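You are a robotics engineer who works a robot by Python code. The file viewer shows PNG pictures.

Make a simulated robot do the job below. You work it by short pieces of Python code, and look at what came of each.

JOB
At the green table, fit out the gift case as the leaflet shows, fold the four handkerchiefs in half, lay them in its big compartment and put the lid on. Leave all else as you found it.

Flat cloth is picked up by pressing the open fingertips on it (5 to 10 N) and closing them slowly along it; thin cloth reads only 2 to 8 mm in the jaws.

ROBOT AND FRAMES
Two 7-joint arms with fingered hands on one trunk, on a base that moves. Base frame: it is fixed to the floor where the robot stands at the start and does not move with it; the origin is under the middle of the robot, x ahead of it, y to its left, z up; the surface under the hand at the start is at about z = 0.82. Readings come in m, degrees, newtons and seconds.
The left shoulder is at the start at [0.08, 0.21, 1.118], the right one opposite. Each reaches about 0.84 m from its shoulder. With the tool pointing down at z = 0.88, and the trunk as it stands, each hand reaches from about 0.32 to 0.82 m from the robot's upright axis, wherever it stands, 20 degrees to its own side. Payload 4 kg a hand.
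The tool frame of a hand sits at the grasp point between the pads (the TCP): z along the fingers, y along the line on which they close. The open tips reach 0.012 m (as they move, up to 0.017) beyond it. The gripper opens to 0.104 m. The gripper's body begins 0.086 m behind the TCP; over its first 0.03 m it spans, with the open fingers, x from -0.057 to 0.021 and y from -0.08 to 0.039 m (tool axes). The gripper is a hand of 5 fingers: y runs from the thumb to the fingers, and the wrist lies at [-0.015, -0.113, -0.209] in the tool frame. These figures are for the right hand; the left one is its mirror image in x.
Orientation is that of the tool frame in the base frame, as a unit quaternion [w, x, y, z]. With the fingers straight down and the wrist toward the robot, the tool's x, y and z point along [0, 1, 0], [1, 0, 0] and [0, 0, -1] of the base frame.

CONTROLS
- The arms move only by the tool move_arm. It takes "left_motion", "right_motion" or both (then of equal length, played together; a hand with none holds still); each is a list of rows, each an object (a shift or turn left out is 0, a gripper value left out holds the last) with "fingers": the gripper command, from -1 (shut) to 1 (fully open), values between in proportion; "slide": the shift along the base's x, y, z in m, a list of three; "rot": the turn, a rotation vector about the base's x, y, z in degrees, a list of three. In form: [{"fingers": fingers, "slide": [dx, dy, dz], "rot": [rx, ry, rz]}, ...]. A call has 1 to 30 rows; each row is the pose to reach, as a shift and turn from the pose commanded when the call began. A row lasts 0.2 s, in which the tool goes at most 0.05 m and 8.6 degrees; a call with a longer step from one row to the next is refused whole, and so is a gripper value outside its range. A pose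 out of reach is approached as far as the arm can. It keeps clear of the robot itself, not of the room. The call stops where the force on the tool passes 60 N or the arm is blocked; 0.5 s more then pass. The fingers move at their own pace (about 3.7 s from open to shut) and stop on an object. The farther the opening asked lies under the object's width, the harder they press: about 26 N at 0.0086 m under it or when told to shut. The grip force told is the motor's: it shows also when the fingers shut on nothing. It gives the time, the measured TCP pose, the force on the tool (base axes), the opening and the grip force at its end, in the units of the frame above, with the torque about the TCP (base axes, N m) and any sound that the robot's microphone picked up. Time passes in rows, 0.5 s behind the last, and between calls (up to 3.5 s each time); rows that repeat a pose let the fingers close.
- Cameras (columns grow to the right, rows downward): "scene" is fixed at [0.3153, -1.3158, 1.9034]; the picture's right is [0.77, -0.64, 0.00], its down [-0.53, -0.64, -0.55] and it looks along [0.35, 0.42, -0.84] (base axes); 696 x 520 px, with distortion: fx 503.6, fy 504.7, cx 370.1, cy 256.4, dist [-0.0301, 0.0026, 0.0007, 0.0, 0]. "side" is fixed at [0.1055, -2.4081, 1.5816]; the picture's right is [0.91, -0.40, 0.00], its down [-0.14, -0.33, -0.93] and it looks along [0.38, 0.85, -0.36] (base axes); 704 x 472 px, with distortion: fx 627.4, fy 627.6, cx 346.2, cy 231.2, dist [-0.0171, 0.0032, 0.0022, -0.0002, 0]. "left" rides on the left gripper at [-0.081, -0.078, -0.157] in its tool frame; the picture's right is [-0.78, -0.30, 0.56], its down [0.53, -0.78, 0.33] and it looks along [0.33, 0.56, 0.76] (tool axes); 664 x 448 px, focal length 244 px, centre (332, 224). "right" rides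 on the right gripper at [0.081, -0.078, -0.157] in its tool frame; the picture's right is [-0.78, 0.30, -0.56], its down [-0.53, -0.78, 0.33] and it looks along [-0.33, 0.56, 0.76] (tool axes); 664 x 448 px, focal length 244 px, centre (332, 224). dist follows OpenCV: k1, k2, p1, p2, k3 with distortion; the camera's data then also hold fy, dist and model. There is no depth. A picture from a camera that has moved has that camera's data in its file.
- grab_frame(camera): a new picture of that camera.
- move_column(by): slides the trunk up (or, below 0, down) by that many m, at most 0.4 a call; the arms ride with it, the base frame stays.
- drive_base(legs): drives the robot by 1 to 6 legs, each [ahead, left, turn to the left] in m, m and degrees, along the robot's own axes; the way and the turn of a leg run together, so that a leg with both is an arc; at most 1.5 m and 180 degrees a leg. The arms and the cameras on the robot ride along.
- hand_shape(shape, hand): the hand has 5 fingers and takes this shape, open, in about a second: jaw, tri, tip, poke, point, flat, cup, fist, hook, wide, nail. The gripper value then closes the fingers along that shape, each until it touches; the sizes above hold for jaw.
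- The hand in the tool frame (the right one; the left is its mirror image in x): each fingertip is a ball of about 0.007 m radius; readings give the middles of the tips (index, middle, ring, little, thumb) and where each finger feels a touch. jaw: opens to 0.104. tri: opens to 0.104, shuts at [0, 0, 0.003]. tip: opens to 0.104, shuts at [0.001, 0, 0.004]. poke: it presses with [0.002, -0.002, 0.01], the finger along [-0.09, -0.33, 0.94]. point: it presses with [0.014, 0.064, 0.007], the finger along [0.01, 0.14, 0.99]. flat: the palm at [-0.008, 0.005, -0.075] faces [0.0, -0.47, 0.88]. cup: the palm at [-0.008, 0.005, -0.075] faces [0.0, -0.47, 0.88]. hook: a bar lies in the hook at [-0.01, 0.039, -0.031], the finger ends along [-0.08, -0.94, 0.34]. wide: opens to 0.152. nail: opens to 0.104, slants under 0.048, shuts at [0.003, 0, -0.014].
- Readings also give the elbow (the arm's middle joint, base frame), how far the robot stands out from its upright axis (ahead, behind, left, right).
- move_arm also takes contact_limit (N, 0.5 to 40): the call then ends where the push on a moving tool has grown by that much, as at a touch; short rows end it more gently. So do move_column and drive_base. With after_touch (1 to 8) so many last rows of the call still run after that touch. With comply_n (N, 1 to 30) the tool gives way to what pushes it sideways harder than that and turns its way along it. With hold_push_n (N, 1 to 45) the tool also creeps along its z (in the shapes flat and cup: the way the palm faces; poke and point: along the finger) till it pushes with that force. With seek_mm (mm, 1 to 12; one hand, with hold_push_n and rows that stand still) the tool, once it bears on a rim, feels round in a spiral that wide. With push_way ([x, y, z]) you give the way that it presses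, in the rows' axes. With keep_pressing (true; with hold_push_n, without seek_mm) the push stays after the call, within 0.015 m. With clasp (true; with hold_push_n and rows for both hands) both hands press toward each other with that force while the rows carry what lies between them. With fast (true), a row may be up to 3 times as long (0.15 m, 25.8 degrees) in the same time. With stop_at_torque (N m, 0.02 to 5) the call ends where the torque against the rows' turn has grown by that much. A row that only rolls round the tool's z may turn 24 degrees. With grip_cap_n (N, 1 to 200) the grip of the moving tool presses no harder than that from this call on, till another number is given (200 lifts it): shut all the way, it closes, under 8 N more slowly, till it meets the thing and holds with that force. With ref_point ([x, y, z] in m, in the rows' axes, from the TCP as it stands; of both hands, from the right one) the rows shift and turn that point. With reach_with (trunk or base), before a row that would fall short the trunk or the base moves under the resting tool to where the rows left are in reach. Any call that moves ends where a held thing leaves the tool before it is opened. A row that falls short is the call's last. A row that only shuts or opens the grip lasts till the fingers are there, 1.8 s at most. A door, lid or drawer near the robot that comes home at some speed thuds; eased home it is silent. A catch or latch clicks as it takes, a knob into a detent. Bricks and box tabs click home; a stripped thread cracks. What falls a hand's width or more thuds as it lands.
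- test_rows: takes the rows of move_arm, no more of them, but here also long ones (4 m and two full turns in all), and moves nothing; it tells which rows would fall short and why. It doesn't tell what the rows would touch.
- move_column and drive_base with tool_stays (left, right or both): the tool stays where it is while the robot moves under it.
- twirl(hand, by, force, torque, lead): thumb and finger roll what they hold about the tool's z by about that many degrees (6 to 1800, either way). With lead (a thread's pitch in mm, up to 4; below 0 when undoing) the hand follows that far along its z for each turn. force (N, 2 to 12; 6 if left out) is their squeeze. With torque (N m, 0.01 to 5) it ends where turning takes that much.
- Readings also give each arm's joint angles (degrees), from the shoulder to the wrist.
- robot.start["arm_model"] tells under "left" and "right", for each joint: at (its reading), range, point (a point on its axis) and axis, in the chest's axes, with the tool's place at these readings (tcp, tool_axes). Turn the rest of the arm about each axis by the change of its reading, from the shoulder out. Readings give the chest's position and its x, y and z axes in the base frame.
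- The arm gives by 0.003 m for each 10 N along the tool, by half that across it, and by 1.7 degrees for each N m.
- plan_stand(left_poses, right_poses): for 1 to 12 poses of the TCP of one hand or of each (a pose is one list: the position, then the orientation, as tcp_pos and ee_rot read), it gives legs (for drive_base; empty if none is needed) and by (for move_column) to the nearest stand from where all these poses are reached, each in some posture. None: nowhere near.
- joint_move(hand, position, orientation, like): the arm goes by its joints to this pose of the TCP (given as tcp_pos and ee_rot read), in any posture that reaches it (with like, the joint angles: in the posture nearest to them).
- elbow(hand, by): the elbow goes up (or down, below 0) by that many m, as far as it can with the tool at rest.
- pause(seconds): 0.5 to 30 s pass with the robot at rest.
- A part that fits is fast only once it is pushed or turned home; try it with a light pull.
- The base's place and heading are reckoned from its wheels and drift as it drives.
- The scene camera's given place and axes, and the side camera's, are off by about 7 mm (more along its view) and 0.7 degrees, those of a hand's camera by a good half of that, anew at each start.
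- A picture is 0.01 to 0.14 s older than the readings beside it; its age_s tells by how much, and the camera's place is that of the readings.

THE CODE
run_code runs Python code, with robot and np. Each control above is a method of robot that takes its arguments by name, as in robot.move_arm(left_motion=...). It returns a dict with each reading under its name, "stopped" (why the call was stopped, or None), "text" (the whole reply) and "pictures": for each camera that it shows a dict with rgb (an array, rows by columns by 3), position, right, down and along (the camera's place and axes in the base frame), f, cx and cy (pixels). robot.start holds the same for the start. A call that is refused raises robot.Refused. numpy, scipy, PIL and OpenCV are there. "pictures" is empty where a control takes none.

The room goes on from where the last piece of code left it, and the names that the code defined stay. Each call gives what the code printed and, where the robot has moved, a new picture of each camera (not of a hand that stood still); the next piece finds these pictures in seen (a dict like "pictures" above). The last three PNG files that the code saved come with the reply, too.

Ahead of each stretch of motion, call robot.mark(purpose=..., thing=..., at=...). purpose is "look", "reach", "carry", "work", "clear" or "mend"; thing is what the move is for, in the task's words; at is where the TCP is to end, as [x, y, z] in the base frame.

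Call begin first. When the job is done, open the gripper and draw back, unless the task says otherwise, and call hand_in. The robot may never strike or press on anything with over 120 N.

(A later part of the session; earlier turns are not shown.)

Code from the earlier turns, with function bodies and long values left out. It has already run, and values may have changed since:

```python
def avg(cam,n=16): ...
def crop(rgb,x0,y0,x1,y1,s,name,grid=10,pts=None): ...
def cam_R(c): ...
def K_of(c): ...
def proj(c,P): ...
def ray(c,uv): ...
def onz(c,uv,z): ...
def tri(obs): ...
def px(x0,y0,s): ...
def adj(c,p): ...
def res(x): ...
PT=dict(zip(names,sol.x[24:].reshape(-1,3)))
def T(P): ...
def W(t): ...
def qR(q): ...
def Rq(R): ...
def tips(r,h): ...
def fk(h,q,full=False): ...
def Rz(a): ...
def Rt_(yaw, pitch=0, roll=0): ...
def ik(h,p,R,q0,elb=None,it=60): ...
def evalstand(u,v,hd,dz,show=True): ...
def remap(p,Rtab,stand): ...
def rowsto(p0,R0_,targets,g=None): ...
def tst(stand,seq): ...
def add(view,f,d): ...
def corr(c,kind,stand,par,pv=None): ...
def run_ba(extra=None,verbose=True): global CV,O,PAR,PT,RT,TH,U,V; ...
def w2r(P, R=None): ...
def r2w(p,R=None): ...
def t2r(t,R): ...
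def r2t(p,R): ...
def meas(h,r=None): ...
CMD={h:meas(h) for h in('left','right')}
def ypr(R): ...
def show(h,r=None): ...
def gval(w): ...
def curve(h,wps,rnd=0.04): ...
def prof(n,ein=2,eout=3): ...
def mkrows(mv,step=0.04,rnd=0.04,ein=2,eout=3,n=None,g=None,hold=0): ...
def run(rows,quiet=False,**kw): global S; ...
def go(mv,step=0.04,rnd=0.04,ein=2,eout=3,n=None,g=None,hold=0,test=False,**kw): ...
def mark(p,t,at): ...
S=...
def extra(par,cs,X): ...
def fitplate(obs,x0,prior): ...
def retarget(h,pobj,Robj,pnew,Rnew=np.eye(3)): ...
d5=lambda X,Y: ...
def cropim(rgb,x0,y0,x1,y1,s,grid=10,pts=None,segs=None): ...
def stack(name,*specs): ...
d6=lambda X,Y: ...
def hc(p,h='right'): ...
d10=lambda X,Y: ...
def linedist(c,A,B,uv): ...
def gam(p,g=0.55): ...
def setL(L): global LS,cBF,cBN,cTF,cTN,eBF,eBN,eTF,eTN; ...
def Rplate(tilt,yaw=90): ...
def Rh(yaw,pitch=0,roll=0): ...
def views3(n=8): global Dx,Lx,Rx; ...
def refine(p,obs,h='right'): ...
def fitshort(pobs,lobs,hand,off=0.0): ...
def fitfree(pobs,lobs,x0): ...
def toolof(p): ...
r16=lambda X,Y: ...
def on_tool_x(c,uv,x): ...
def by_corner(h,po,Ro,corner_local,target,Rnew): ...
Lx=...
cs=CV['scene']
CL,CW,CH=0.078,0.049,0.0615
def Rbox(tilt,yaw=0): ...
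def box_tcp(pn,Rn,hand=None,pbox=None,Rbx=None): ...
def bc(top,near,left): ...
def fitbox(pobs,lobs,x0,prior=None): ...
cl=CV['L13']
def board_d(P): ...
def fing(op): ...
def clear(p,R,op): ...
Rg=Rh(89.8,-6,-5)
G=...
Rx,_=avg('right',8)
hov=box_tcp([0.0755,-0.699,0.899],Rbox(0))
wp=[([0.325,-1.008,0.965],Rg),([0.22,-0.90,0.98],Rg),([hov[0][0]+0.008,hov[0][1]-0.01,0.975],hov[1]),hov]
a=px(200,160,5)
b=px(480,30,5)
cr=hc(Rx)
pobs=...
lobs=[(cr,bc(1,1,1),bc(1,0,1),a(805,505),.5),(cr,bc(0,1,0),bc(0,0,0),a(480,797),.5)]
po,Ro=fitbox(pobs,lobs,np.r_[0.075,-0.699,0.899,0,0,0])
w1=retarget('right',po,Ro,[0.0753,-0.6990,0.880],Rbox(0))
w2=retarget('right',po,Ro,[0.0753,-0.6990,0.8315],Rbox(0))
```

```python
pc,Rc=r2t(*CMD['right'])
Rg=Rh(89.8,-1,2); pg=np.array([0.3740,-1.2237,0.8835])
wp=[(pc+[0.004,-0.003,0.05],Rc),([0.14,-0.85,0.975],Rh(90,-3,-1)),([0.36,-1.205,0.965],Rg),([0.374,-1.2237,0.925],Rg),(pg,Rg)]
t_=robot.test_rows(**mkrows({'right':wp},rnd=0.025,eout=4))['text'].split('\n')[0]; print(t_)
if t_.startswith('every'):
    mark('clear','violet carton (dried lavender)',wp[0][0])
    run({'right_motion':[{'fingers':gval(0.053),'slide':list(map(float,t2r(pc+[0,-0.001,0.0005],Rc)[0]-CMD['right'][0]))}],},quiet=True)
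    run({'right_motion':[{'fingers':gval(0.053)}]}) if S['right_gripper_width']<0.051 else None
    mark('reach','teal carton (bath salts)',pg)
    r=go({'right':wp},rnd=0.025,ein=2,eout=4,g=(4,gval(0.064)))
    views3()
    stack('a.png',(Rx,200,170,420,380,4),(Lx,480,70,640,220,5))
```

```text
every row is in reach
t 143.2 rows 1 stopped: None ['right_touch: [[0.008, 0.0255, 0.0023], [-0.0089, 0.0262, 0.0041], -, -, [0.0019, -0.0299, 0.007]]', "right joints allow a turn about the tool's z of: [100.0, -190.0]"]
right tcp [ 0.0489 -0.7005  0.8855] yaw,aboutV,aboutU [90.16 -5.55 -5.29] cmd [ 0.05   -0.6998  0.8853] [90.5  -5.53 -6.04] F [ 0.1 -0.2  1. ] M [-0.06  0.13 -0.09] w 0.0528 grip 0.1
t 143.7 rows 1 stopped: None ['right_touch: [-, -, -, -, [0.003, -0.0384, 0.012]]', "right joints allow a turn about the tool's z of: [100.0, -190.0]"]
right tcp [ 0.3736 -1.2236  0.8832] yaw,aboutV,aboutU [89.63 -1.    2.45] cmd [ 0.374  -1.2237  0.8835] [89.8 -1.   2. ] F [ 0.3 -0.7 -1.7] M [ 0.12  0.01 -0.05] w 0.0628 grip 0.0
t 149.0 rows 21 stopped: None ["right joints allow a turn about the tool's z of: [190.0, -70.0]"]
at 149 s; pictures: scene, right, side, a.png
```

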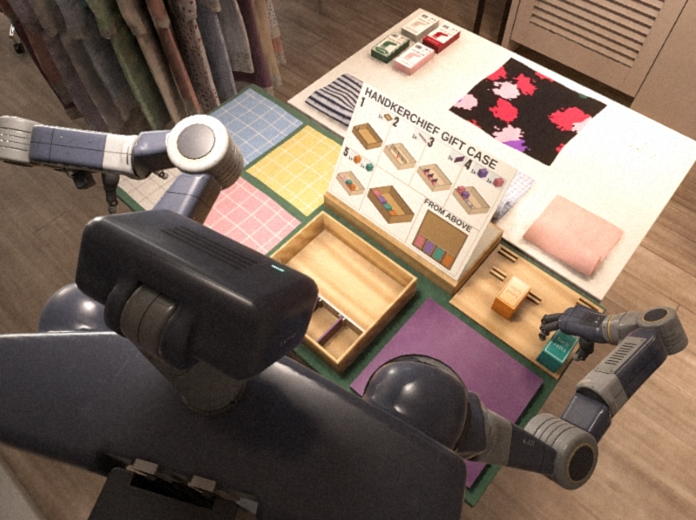

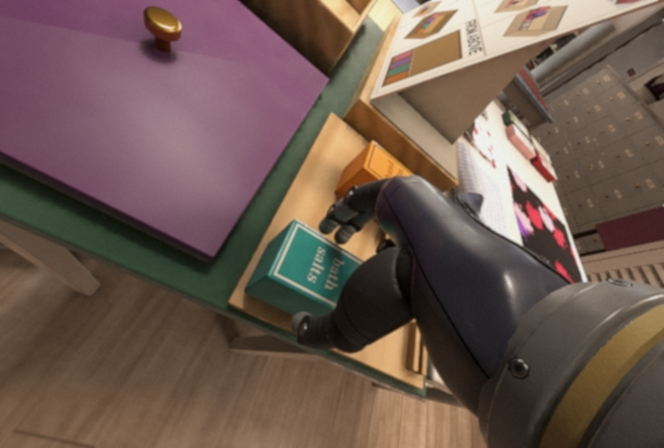

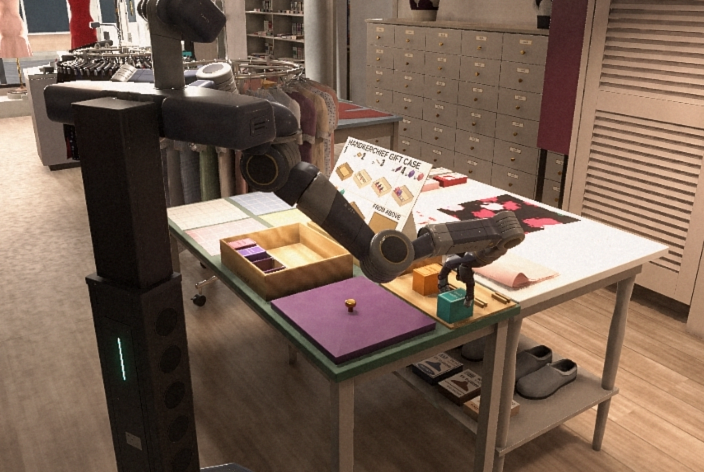

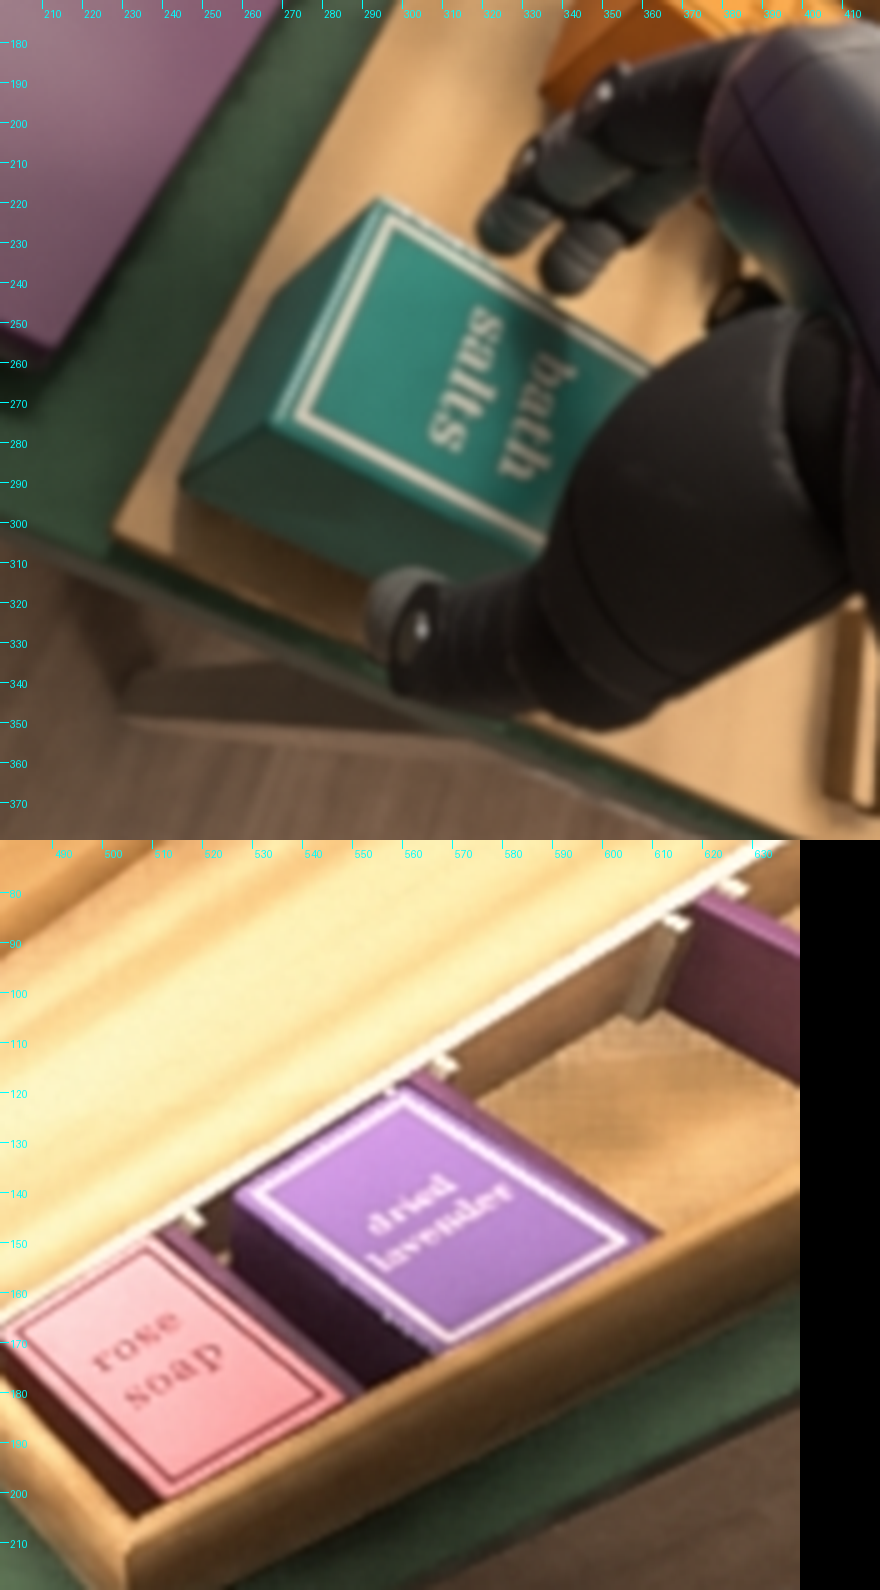

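```python
r=run({'right_motion':[{'fingers':gval(0.044)},{'fingers':-1}]},grip_cap_n=11)
CMDg=r2t(*meas('right')); pb=np.array([0.3737,-1.2237,0.826]); Rb=Rbox(0,-0.2)
hov=box_tcp([0.0760,-0.7722,0.885],Rbox(0,0.2)); print(hov[0],ypr(hov[1]))
wp=[([0.37,-1.22,0.945],Rg),([0.25,-1.05,0.985],Rg),([hov[0][0]+0.005,hov[0][1]-0.008,0.985],hov[1]),hov]
go({'right':wp},test=True)
mark('carry','teal carton (bath salts)',hov[0])
r=go({'right':wp},step=0.04,rnd=0.03,ein=3,eout=4)
print(T(r2w(np.array(S['right_elbow']))),S['right_joint angles'])
views3()
crop(Rx,200,140,420,400,4,'a.png',grid=20); crop(Lx,520,0,664,180,5,'b.png',grid=20)
```

```text
right tcp [ 0.3736 -1.2238  0.8832] yaw,aboutV,aboutU [89.63 -1.    2.45] cmd [ 0.374  -1.2237  0.8835] [89.8 -1.   2. ] F [ 1.8  0.1 -2.2] M [0.1  0.22 0.02] w 0.0444 grip 10.9
t 150.7 rows 2 stopped: None ['right_touch: [[0.0091, 0.0241, 0.0039], [-0.0096, 0.0249, 0.0039], -, -, [0.0001, -0.0249, 0.0031]]', "right joints allow a turn about the tool's z of: [190.0, -70.0]"]
[ 0.0759 -0.7723  0.9422] [90.0305 -0.9958  2.4505]
18 ['every row is in reach', 'right fingertips at the last pose, as now bent (base frame): [[0.519, -0.831, 0.939], [0.537, -0.829, 0.938], [0.561, -0.863, 1.003], [0.573, -0.862, 1.008], [0.537, -0.89, 0.938]]']
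right tcp [ 0.0755 -0.7726  0.9425] yaw,aboutV,aboutU [89.52 -0.8   2.93] cmd [ 0.0759 -0.7723  0.9422] [90.03 -1.    2.45] F [ 0.  -0.9 -2.1] M [-0.04  0.06 -0.12] w 0.0445 grip 11.1
t 155.7 rows 20 stopped: None ['right_touch: [[0.0084, 0.0255, 0.0038], [-0.0094, 0.0249, 0.0037], -, -, [0.0001, -0.0247, 0.0034]]', "right joints allow a turn about the tool's z of: [70.0, -190.0]"]
[ 0.0873 -1.1519  1.    ] [32.7, 31.3, -76.3, 113.3, 39.5, -79.1, -2.8]
at 156 s; pictures: scene, right, side, a.png, b.png
```

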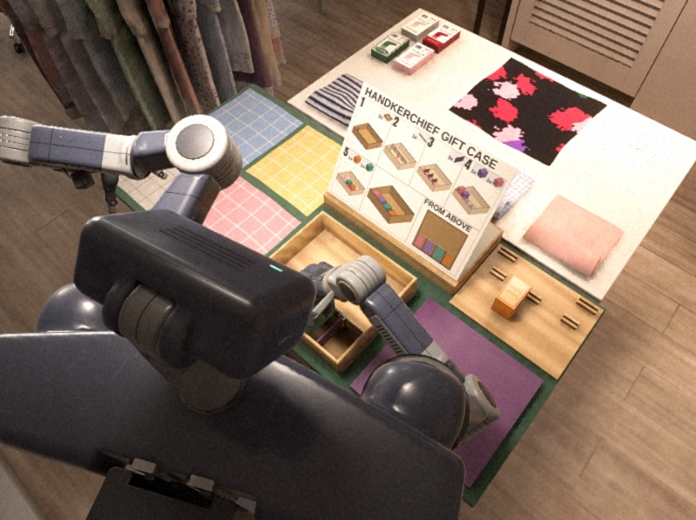

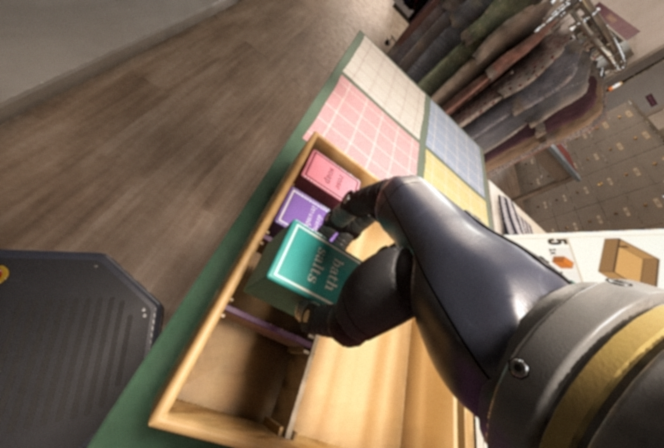

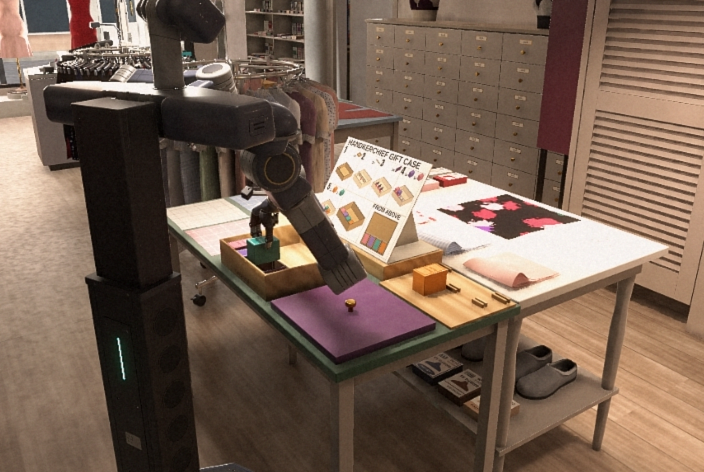

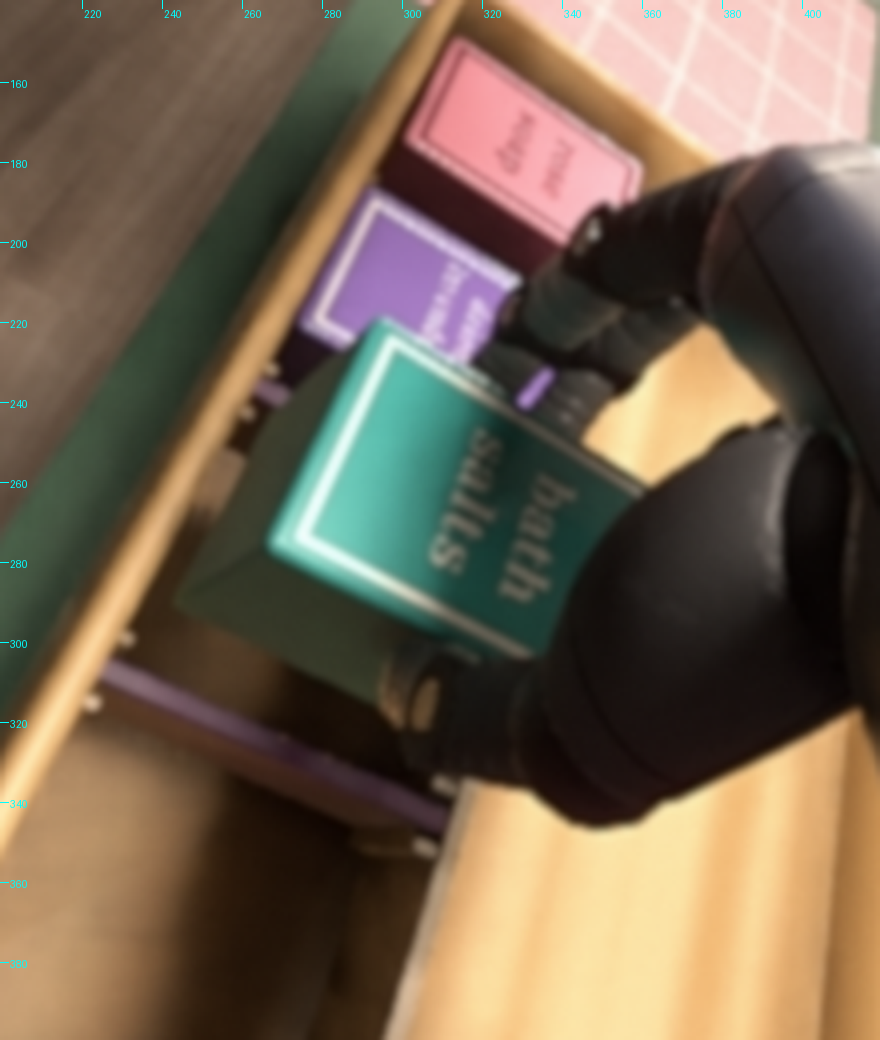

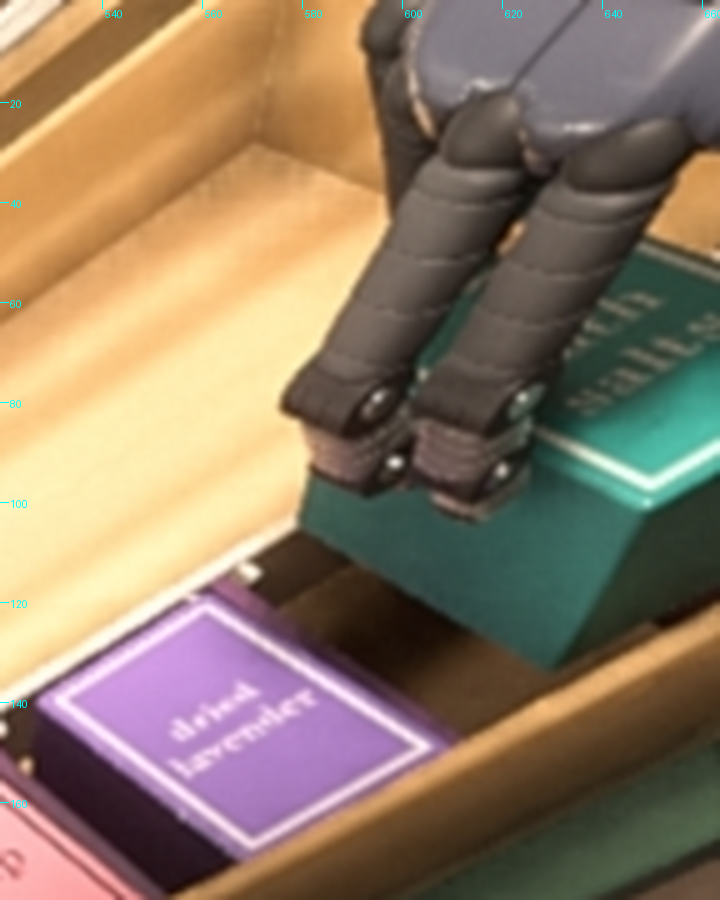

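```python
a=px(200,140,4); b=px(520,0,5); cr=hc(Rx)
print('ribs',[T(onz(cr,a(*uv),0.869)).round(4) for uv in[(126,638),(92,702),(247,412),(443,785),(425,848)]])
print('violet',[T(onz(cr,a(*uv),0.8895)).round(4) for uv in[(370,186),(301,327)]],[T(onz(cl,b(*uv),0.8895)).round(4) for uv in[(33,702),(210,590)]])
pobs=[(cr,bc(1,1,1),a(378,316),.5),(cr,bc(1,1,0),a(266,547),.5),(cr,bc(0,1,0),a(172,603),.6),(cl,bc(1,1,1),b(645,510),.6),(cl,bc(0,1,1),b(553,670),.6),(cl,bc(0,0,1),b(297,525),.6)]
lobs=[(cr,bc(1,1,1),bc(1,0,1),a(645,485),.5),(cr,bc(0,1,0),bc(0,0,0),a(378,705),.5)]
po,Ro=fitbox(pobs,lobs,np.r_[0.075,-0.772,0.885,0,0,0])
if np.linalg.norm(po[:2]-[0.0755,-0.7727])<0.003:
    w1=retarget('right',po,Ro,[0.0755,-0.7728,0.872],Ro); w2=retarget('right',po,Ro,[0.0755,-0.7728,0.8305],Ro); print(w2[0])
    mark('carry','teal carton (bath salts)',w2[0])
    r=go({'right':[w1,w2]},step=0.015,rnd=0.005,ein=1,eout=2,contact_limit=10)
    print(T(r2w(np.array(S['right_elbow']))))
    views3(); stack('a.png',(Rx,200,130,400,350,4),(Lx,520,40,664,190,5))
```

```text
ribs [array([ 0.0336, -0.803 ,  0.869 ]), array([ 0.0337, -0.817 ,  0.869 ]), array([ 0.0335, -0.7432,  0.869 ]), array([ 0.1168, -0.804 ,  0.869 ]), array([ 0.1172, -0.8181,  0.869 ])]
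violet [array([ 0.0313, -0.6767,  0.8895]), array([ 0.0328, -0.726 ,  0.8895])] [array([ 0.1066, -0.6721,  0.8895]), array([ 0.1075, -0.7222,  0.8895])]
fit [ 0.0752 -0.7737  0.8855 -0.5494  0.8753 -0.1041] 
 sd [0.0003 0.0003 0.0004 0.2754 0.3318 0.3364] 
 res [ 1.1 -0.7  0.3 -0.4 -2.3  1.8  1.6 -1.4 -2.   3.3 -2.1 -0.2  1.2 -2. ]
bnl [ 0.0364 -0.7488  0.886 ]
bnr [ 0.0359 -0.7978  0.8861]
bfl [ 0.1144 -0.7496  0.8848]
bfr [ 0.1139 -0.7986  0.8849]
[ 0.0762 -0.7715  0.8872]
right tcp [ 0.0758 -0.7721  0.8871] yaw,aboutV,aboutU [89.63 -0.8   2.92] cmd [ 0.0762 -0.7715  0.8872] [90.03 -1.    2.45] F [ 0.8  0.5 -2.5] M [0.2  0.11 0.12] w 0.0439 grip 11.2
t 158.4 rows 6 stopped: None ['right_touch: [[0.0087, 0.0246, 0.0039], [-0.0074, 0.0247, 0.0037], -, -, [-0.0005, -0.0242, 0.0022]]', "right joints allow a turn about the tool's z of: [90.0, -190.0]"]
[ 0.0496 -1.1659  0.984 ]
at 158 s; pictures: scene, right, side, a.png
```

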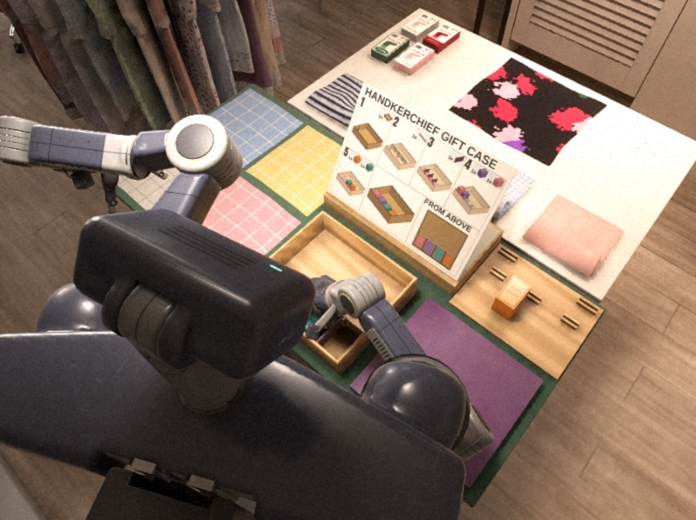

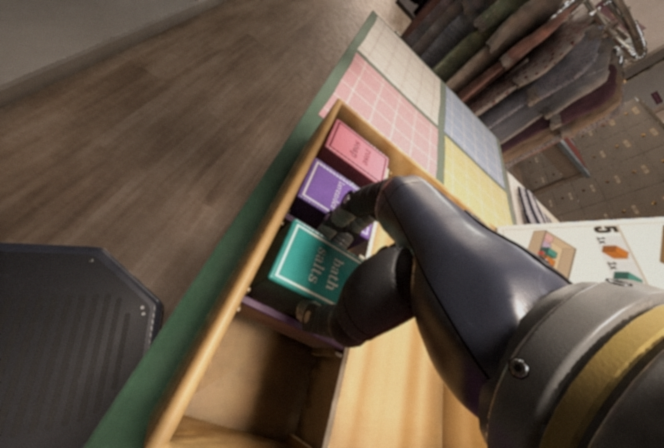

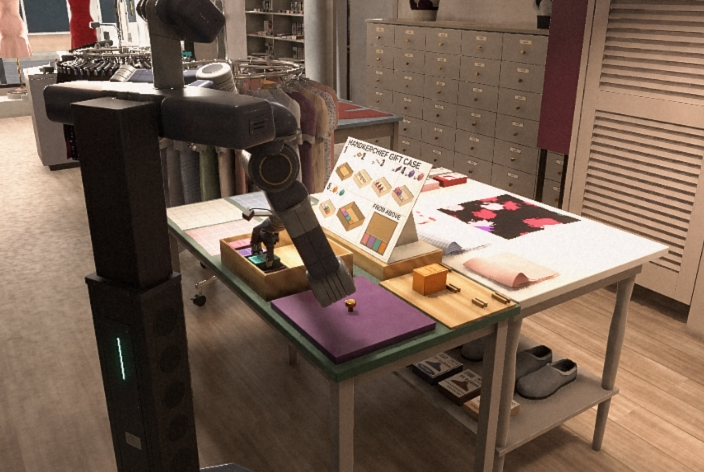

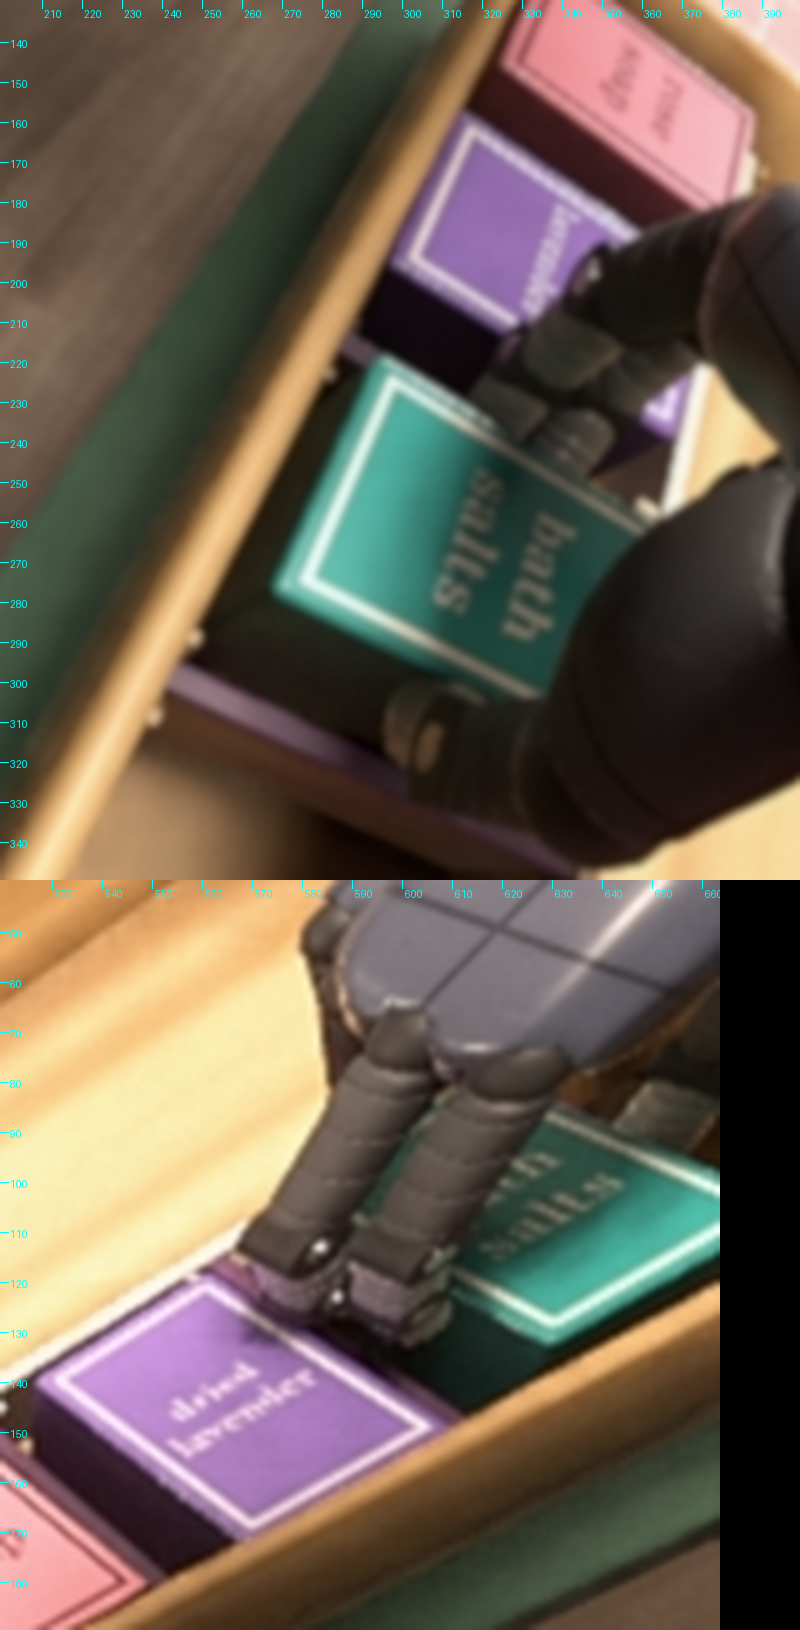

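```python
pc,Rc=r2t(*CMD['right'])
Rg=Rh(87.5,-2,2); pg=np.array([0.4195,-1.0780,0.8835])
wp=[(pc+[0.002,-0.004,0.045],Rc),([0.16,-0.89,0.97],Rc),([0.40,-1.078,0.96],Rg),([0.4195,-1.078,0.925],Rg),(pg,Rg)]
t_=robot.test_rows(**mkrows({'right':wp},rnd=0.025,eout=4))['text'].split('\n')[0]; print(t_)
if t_.startswith('every'):
    mark('clear','teal carton (bath salts)',wp[0][0])
    sl=list(map(float,t2r(pc+[0,-0.0012,0],Rc)[0]-CMD['right'][0]))
    run({'right_motion':[{'fingers':gval(0.053),'slide':sl}]*2})
    mark('reach','orange carton (hand balm)',pg)
    r=go({'right':wp},rnd=0.025,ein=2,eout=4,g=(4,gval(0.066)))
    views3()
    stack('a.png',(Rx,200,170,420,380,4),(Lx,480,40,664,220,5))
```

```text
every row is in reach
right tcp [ 0.0757 -0.773   0.8873] yaw,aboutV,aboutU [89.63 -0.92  2.92] cmd [ 0.0762 -0.7727  0.8872] [90.03 -1.    2.45] F [ 1.3 -0.1 -1.6] M [0.3  0.26 0.1 ] w 0.0519 grip 0.1
t 159.3 rows 2 stopped: None ['right_touch: [-, [-0.008, 0.0504, 0.0001], -, -, -]', "right joints allow a turn about the tool's z of: [90.0, -190.0]"]
right tcp [ 0.419  -1.0785  0.8826] yaw,aboutV,aboutU [87.32 -1.64  2.55] cmd [ 0.4195 -1.078   0.8835] [87.5 -2.   2. ] F [ 0.9 -1.  -0.6] M [0.36 0.24 0.25] w 0.0654 grip 0.0
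t 163.9 rows 18 stopped: None ["right joints allow a turn about the tool's z of: [220.0, -40.0]"]
at 164 s; pictures: scene, right, side, a.png
```

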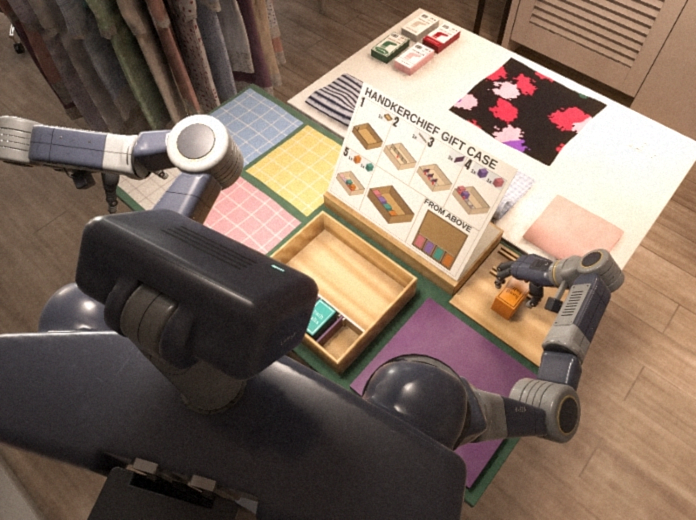

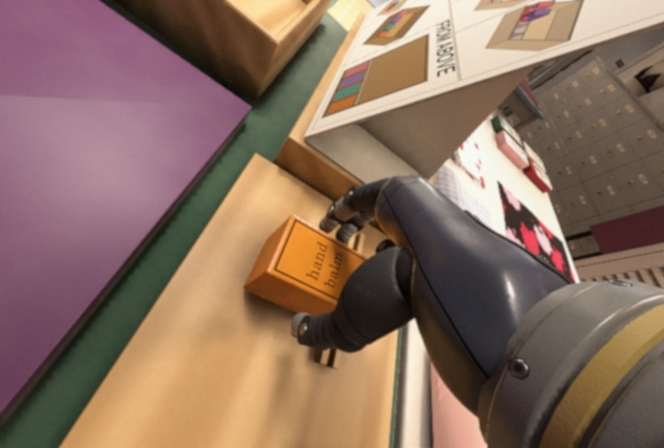

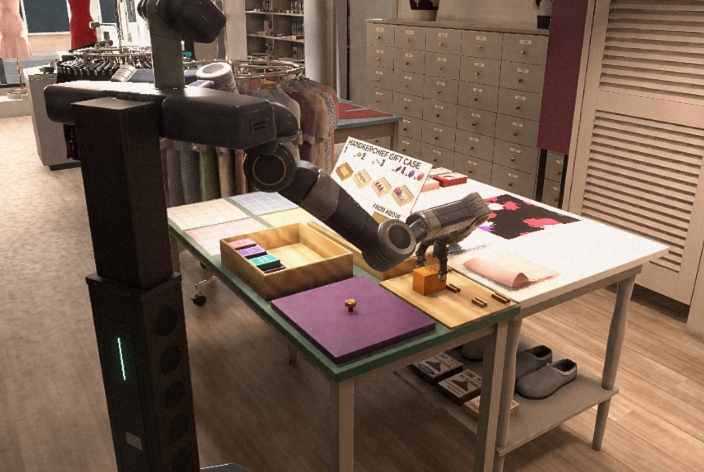

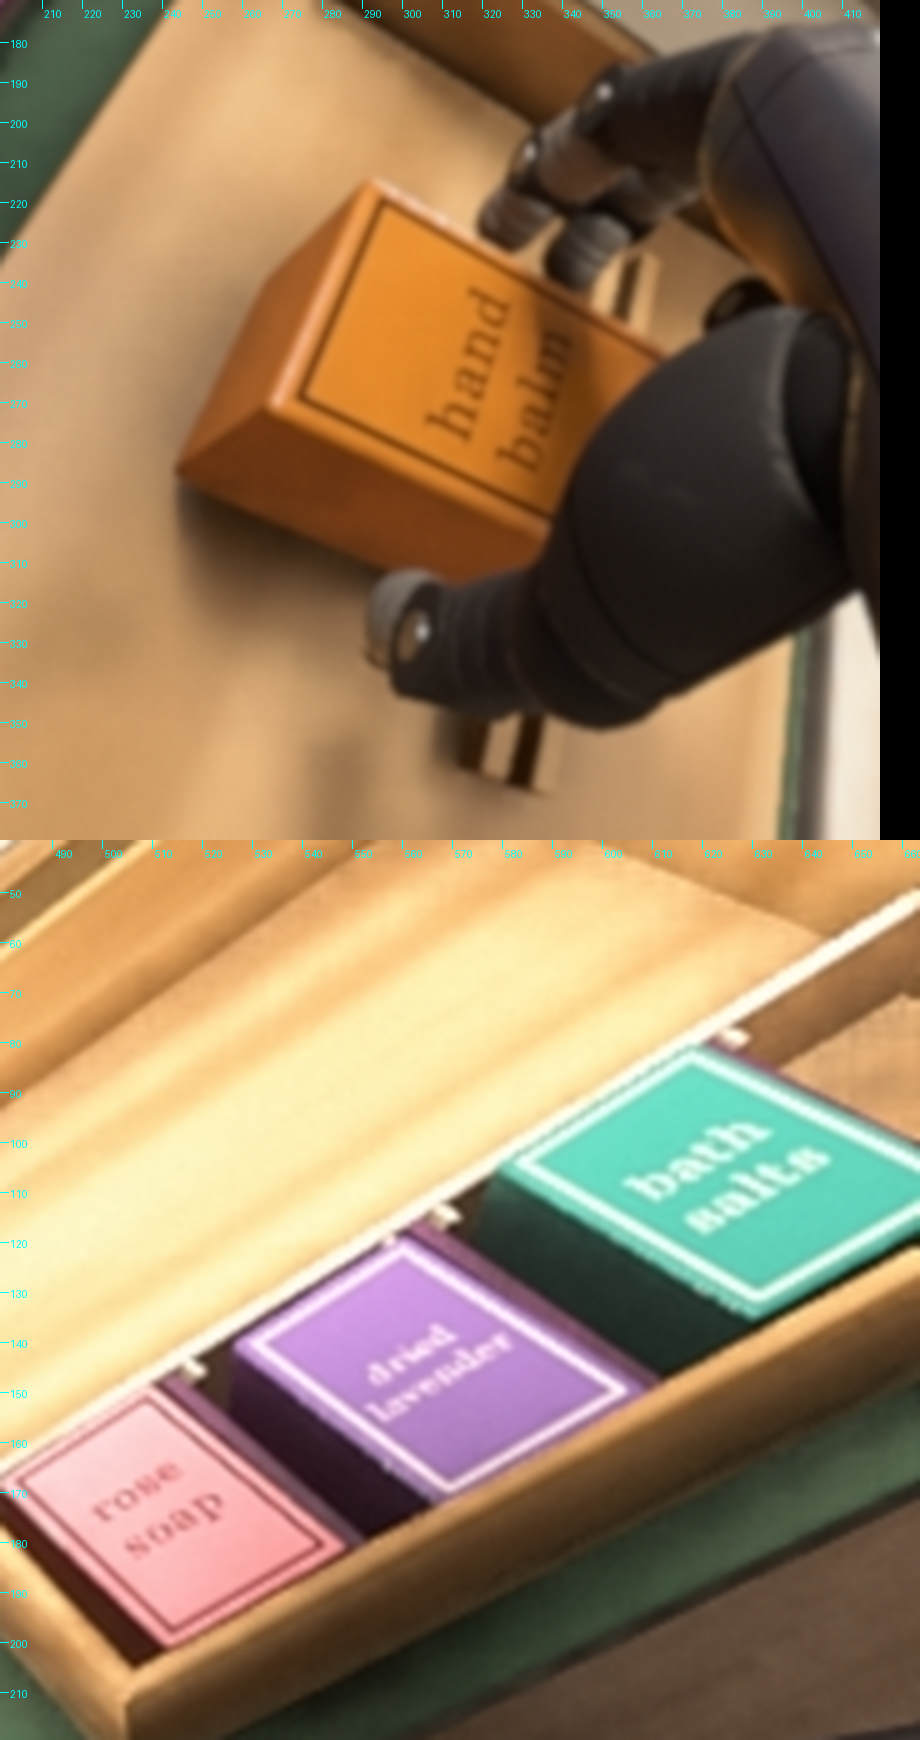

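```python
a=px(200,170,4); cr=hc(Rx)
pobs=[(cr,bc(1,1,1),a(372,177),.5),(cr,bc(1,1,0),a(266,410),.5),(cr,bc(0,1,0),a(173,473),.6),(cr,bc(0,1,1),a(266,275),.8)]
lobs=[(cr,bc(1,1,1),bc(1,0,1),a(665,350),.5),(cr,bc(0,1,0),bc(0,0,0),a(380,575),.5)]
po,Ro=fitbox(pobs,lobs,np.r_[0.42,-1.077,0.826,-2,0,0],prior=np.array([.01,.01,.0003,5,.1,.1]))
pb=po.copy(); Rb=Ro.copy(); CMDg=(r2t(*meas('right'))[0]+[0,0.002,0],r2t(*meas('right'))[1])
lb=np.array([0,CW/2,0]); Rn=Rbox(-9)
hov=box_tcp(np.array([0.0755,-0.8205,0.884])-Rn@lb,Rn); fin=box_tcp(np.array([0.0755,-0.8265,0.837])-Rn@lb,Rn); print(hov[0],ypr(hov[1]),fin[0])
wp=[([0.41,-1.075,0.945],Rg),([0.27,-1.0,0.985],Rg),([hov[0][0]+0.008,hov[0][1]-0.002,0.985],hov[1]),hov]
go({'right':wp+[fin]},test=True)
```

```text
fit [ 0.4177 -1.0758  0.826  -1.1124 -0.0107  0.0505] 
 sd [0.0002 0.0003 0.0003 0.3047 0.0971 0.0966] 
 res [ 0.5 -0.1  0.6 -1.2 -1.9  1.4 -0.3  2.7 -0.7  1.7 -0.2  0.1  0.1  0.2 -0.1  0.5]
bnl [ 0.3792 -1.0506  0.8261]
bnr [ 0.3782 -1.0995  0.826 ]
bfl [ 0.4572 -1.0521  0.8261]
bfr [ 0.4562 -1.1011  0.826 ]
[ 0.0768 -0.8364  0.9438] [88.4203  7.4077  2.3078] [ 0.0768 -0.8424  0.8968]
17 ['every row is in reach', 'right fingertips at the last pose, as now bent (base frame): [[0.531, -0.891, 0.888], [0.549, -0.889, 0.887], [0.572, -0.925, 0.952], [0.584, -0.925, 0.957], [0.55, -0.968, 0.899]]']
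at 164 s; pictures: scene, side
```

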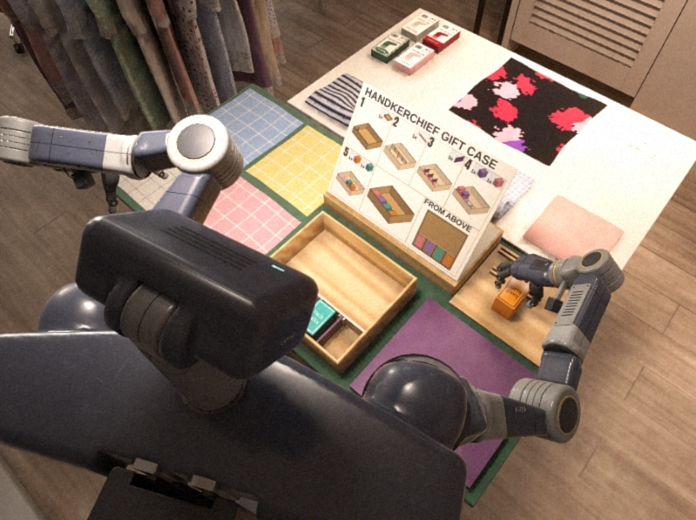

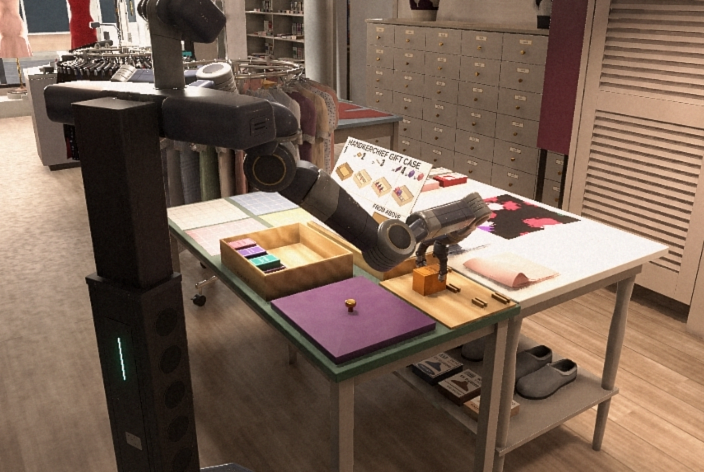

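```python
pc,Rc=r2t(*CMD['right']); Rg=Rh(88.6,-2,2)
rows=mkrows({'right':[(pc+[-0.001,0.0023,0],Rg)]},n=1,g=gval(0.044))['right_motion']
rows=rows+[dict(rows[0])]*2+[dict(rows[0],fingers=-1)]
r=run({'right_motion':rows},grip_cap_n=11)
CMDg=r2t(*meas('right'))
hov=box_tcp(np.array([0.0758,-0.8205,0.884])-Rn@lb,Rn); print(hov[0],ypr(hov[1]))
wp=[([0.41,-1.075,0.945],Rg),([0.27,-1.0,0.985],Rg),([hov[0][0]+0.008,hov[0][1]-0.002,0.985],hov[1]),hov]
assert S['right_grip_force']>8 and S['right_gripper_width']>0.04
mark('carry','orange carton (hand balm)',hov[0])
r=go({'right':wp},step=0.04,rnd=0.03,ein=3,eout=4)
print(T(r2w(np.array(S['right_elbow']))),S['right_joint angles'])
views3(); Sx,_=avg('scene',8)
crop(Rx,160,140,420,420,4,'a.png',grid=20); crop(Sx,295,285,375,375,10,'b.png',grid=20)
```

```text
right tcp [ 0.4175 -1.076   0.8829] yaw,aboutV,aboutU [88.36 -1.55  2.54] cmd [ 0.4185 -1.0757  0.8835] [88.6 -2.   2. ] F [ 1.4 -0.6 -1.7] M [0.28 0.41 0.2 ] w 0.0449 grip 11.2
t 165.7 rows 4 stopped: None ['right_touch: [[0.0084, 0.0247, 0.0046], [-0.0087, 0.0254, 0.0029], -, -, [0.0002, -0.0243, 0.0034]]', "right joints allow a turn about the tool's z of: [220.0, -40.0]"]
[ 0.0756 -0.8359  0.944 ] [89.4676  7.5012  2.4663]
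right tcp [ 0.075  -0.836   0.9434] yaw,aboutV,aboutU [89.3   7.47  3.1 ] cmd [ 0.0756 -0.8359  0.944 ] [89.47  7.5   2.47] F [ 0.9  1.1 -2.3] M [-0.09  0.21  0.03] w 0.0447 grip 10.5
t 170.0 rows 16 stopped: None ['right_touch: [[0.0088, 0.0251, 0.004], [-0.009, 0.0257, 0.0026], -, -, [0.0002, -0.0253, 0.0031]]', "right joints allow a turn about the tool's z of: [60.0, -200.0]"]
[ 0.0956 -1.1816  1.012 ] [42.4, 35.0, -82.8, 119.6, 43.6, -88.4, -0.5]
at 170 s; pictures: scene, right, side, a.png, b.png
```

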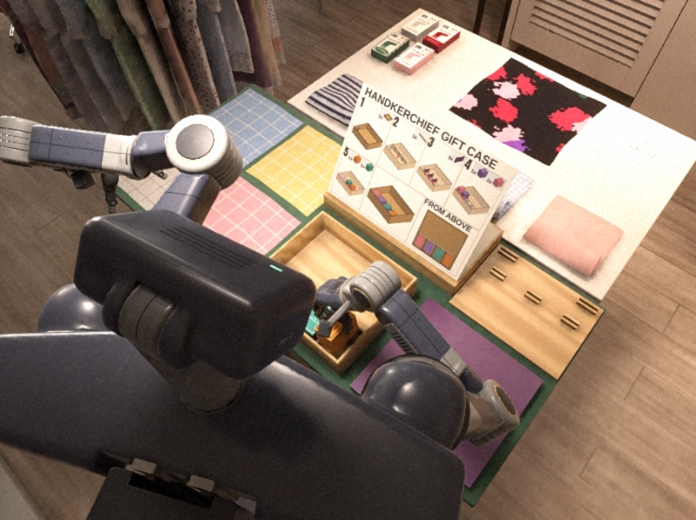

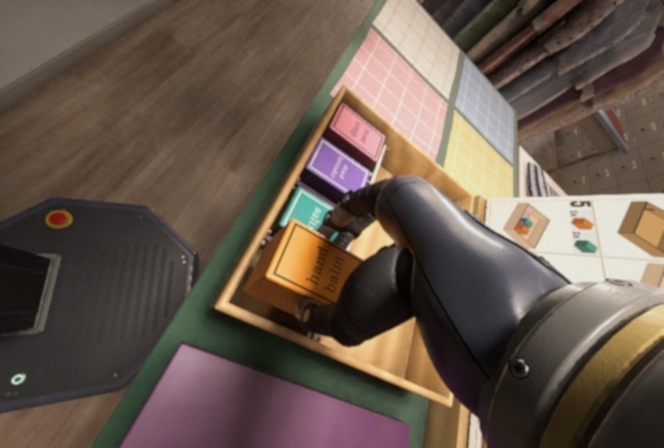

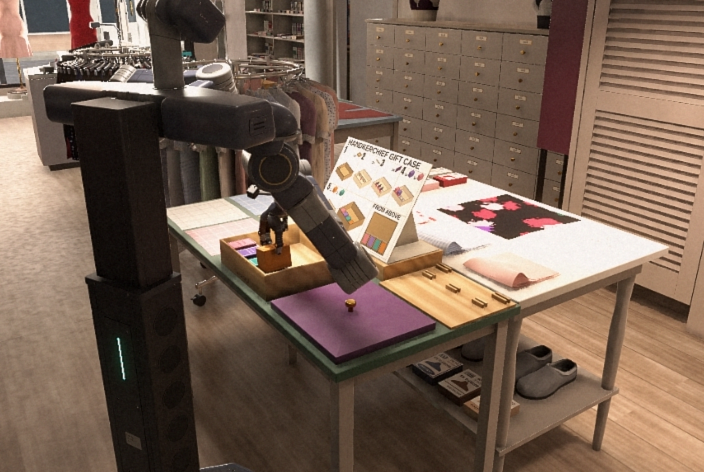

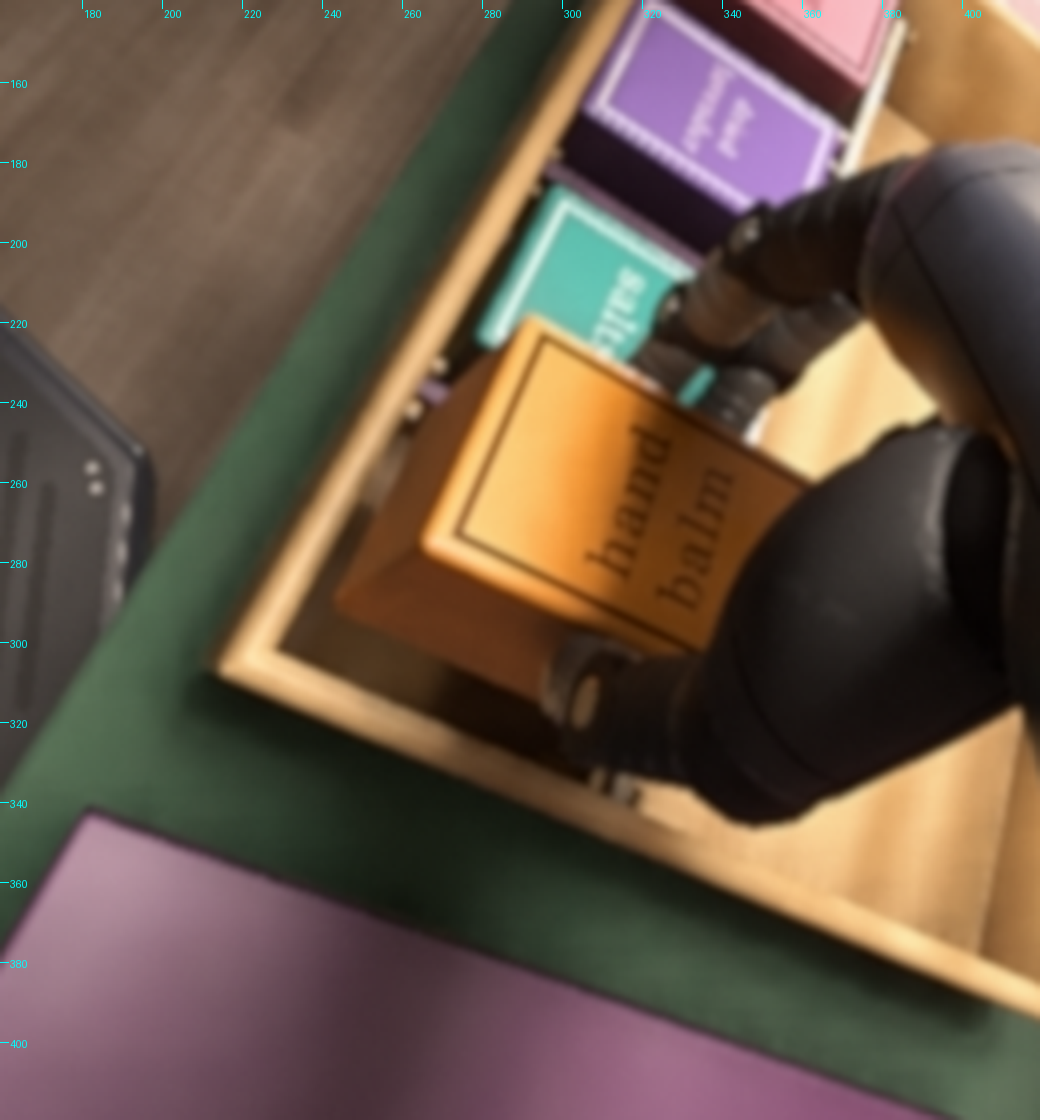

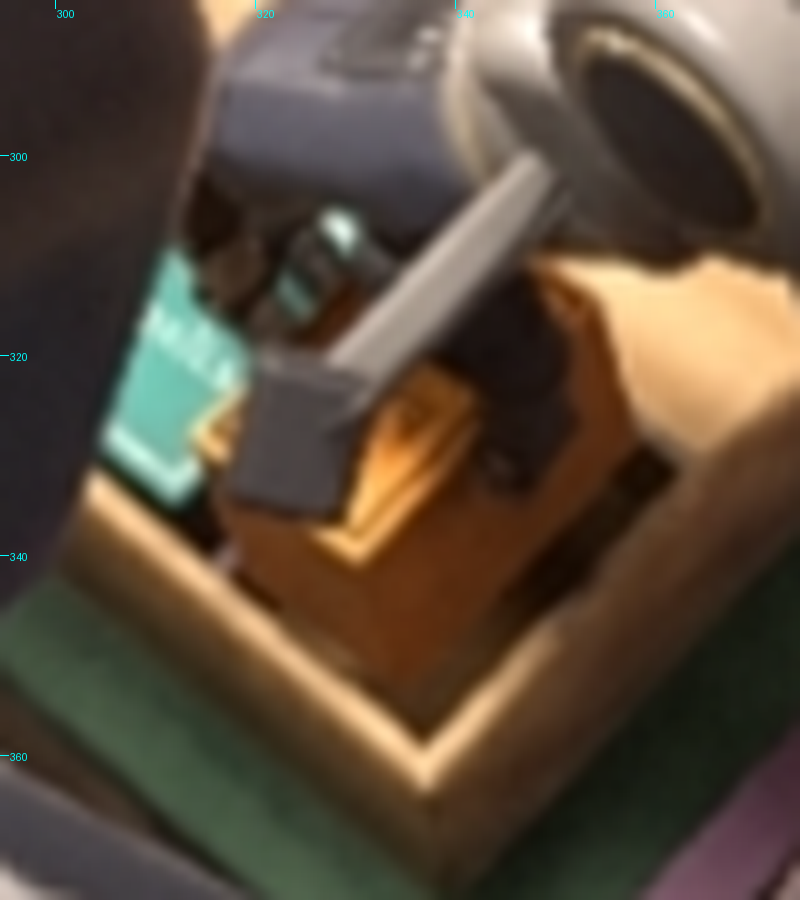

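```python
a=px(160,140,4); s=px(295,285,10); cr=hc(Rx)
print('case_nr',T(onz(cr,a(216,672),0.897)),'inner',T(onz(cr,a(278,647),0.897)),'ribs',[T(onz(cr,a(*uv),0.869)).round(4) for uv in[(413,408),(438,365),(595,778)]])
print('teal',[T(onz(cr,a(*uv),0.8875)).round(4) for uv in[(555,183),(478,335)]])
pobs=[(cr,bc(1,1,1),a(532,312),.5),(cr,bc(1,1,0),a(420,547),.5),(cr,bc(0,1,0),a(333,603),.6),(cs,bc(1,1,0),s(356,565),.6),(cs,bc(1,1,1),s(188,440),.6),(cs,bc(0,1,0),s(403,690),.7),(cs,bc(0,0,0),s(640,425),.8)]
lobs=[(cr,bc(1,1,1),bc(1,0,1),a(815,481),.5),(cr,bc(0,1,0),bc(0,0,0),a(540,703),.5)]
po,Ro=fitbox(pobs,lobs,np.r_[0.0755,-0.8447,0.888,0,0,-9],prior=np.array([.003,.003,.001,2,2,1.5]))
Rn=Rbox(-8.5)
w1=by_corner('right',po,Ro,lb,[0.0752,-0.8215,0.869],Rn); w2=by_corner('right',po,Ro,lb,[0.0752,-0.8260,0.8385],Rn)
print(w1[0],w2[0],ypr(w2[1]))
for op in(0.045,0.054):
    d=(op-0.045)/2
    print('thumb',w2[0]+w2[1]@[0,-0.030-d,0.0035],'IP',w2[0]+w2[1]@[0,-0.0397-.8*d,-0.0166],'mid',w2[0]+w2[1]@fing(op)[1][0],w2[0]+w2[1]@fing(op)[1][1])
```

```text
case_nr [ 0.0215 -0.888   0.897 ] inner [ 0.0294 -0.8797  0.897 ] ribs [array([ 0.033 , -0.8165,  0.869 ]), array([ 0.0333, -0.8035,  0.869 ]), array([ 0.1156, -0.877 ,  0.869 ])]
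teal [array([ 0.0349, -0.7499,  0.8875]), array([ 0.0361, -0.7983,  0.8875])]
fit [ 0.075  -0.8439  0.8875 -0.097  -0.7655 -7.2785] 
 sd [0.0005 0.0003 0.0008 0.3341 0.4762 0.3992] 
 res [ 0.6 -0.1 -0.6 -0.1 -0.1  1.3 -0.  -0.1 -0.1 -1.1  0.1  1.1  0.7  2.   0.6  0.7 -0.2  0.3 -0.5 -0.  -0.4  1.1]
bnl [ 0.0361 -0.8195  0.8839]
bnr [ 0.0359 -0.8681  0.8901]
bfl [ 0.114  -0.8197  0.8849]
bfr [ 0.1139 -0.8683  0.8911]
[ 0.0766 -0.8366  0.9289] [ 0.0766 -0.8411  0.8984] [89.6644  8.7279  3.2312]
thumb [ 0.0762 -0.8712  0.8995] IP [ 0.0773 -0.8778  0.9208] mid [ 0.0855 -0.8121  0.8894] [ 0.0864 -0.7968  0.9007]
thumb [ 0.0762 -0.8757  0.9002] IP [ 0.0773 -0.8814  0.9214] mid [ 0.0855 -0.8077  0.8887] [ 0.0864 -0.7928  0.9001]
at 170 s; pictures: none, as the robot has not moved
```

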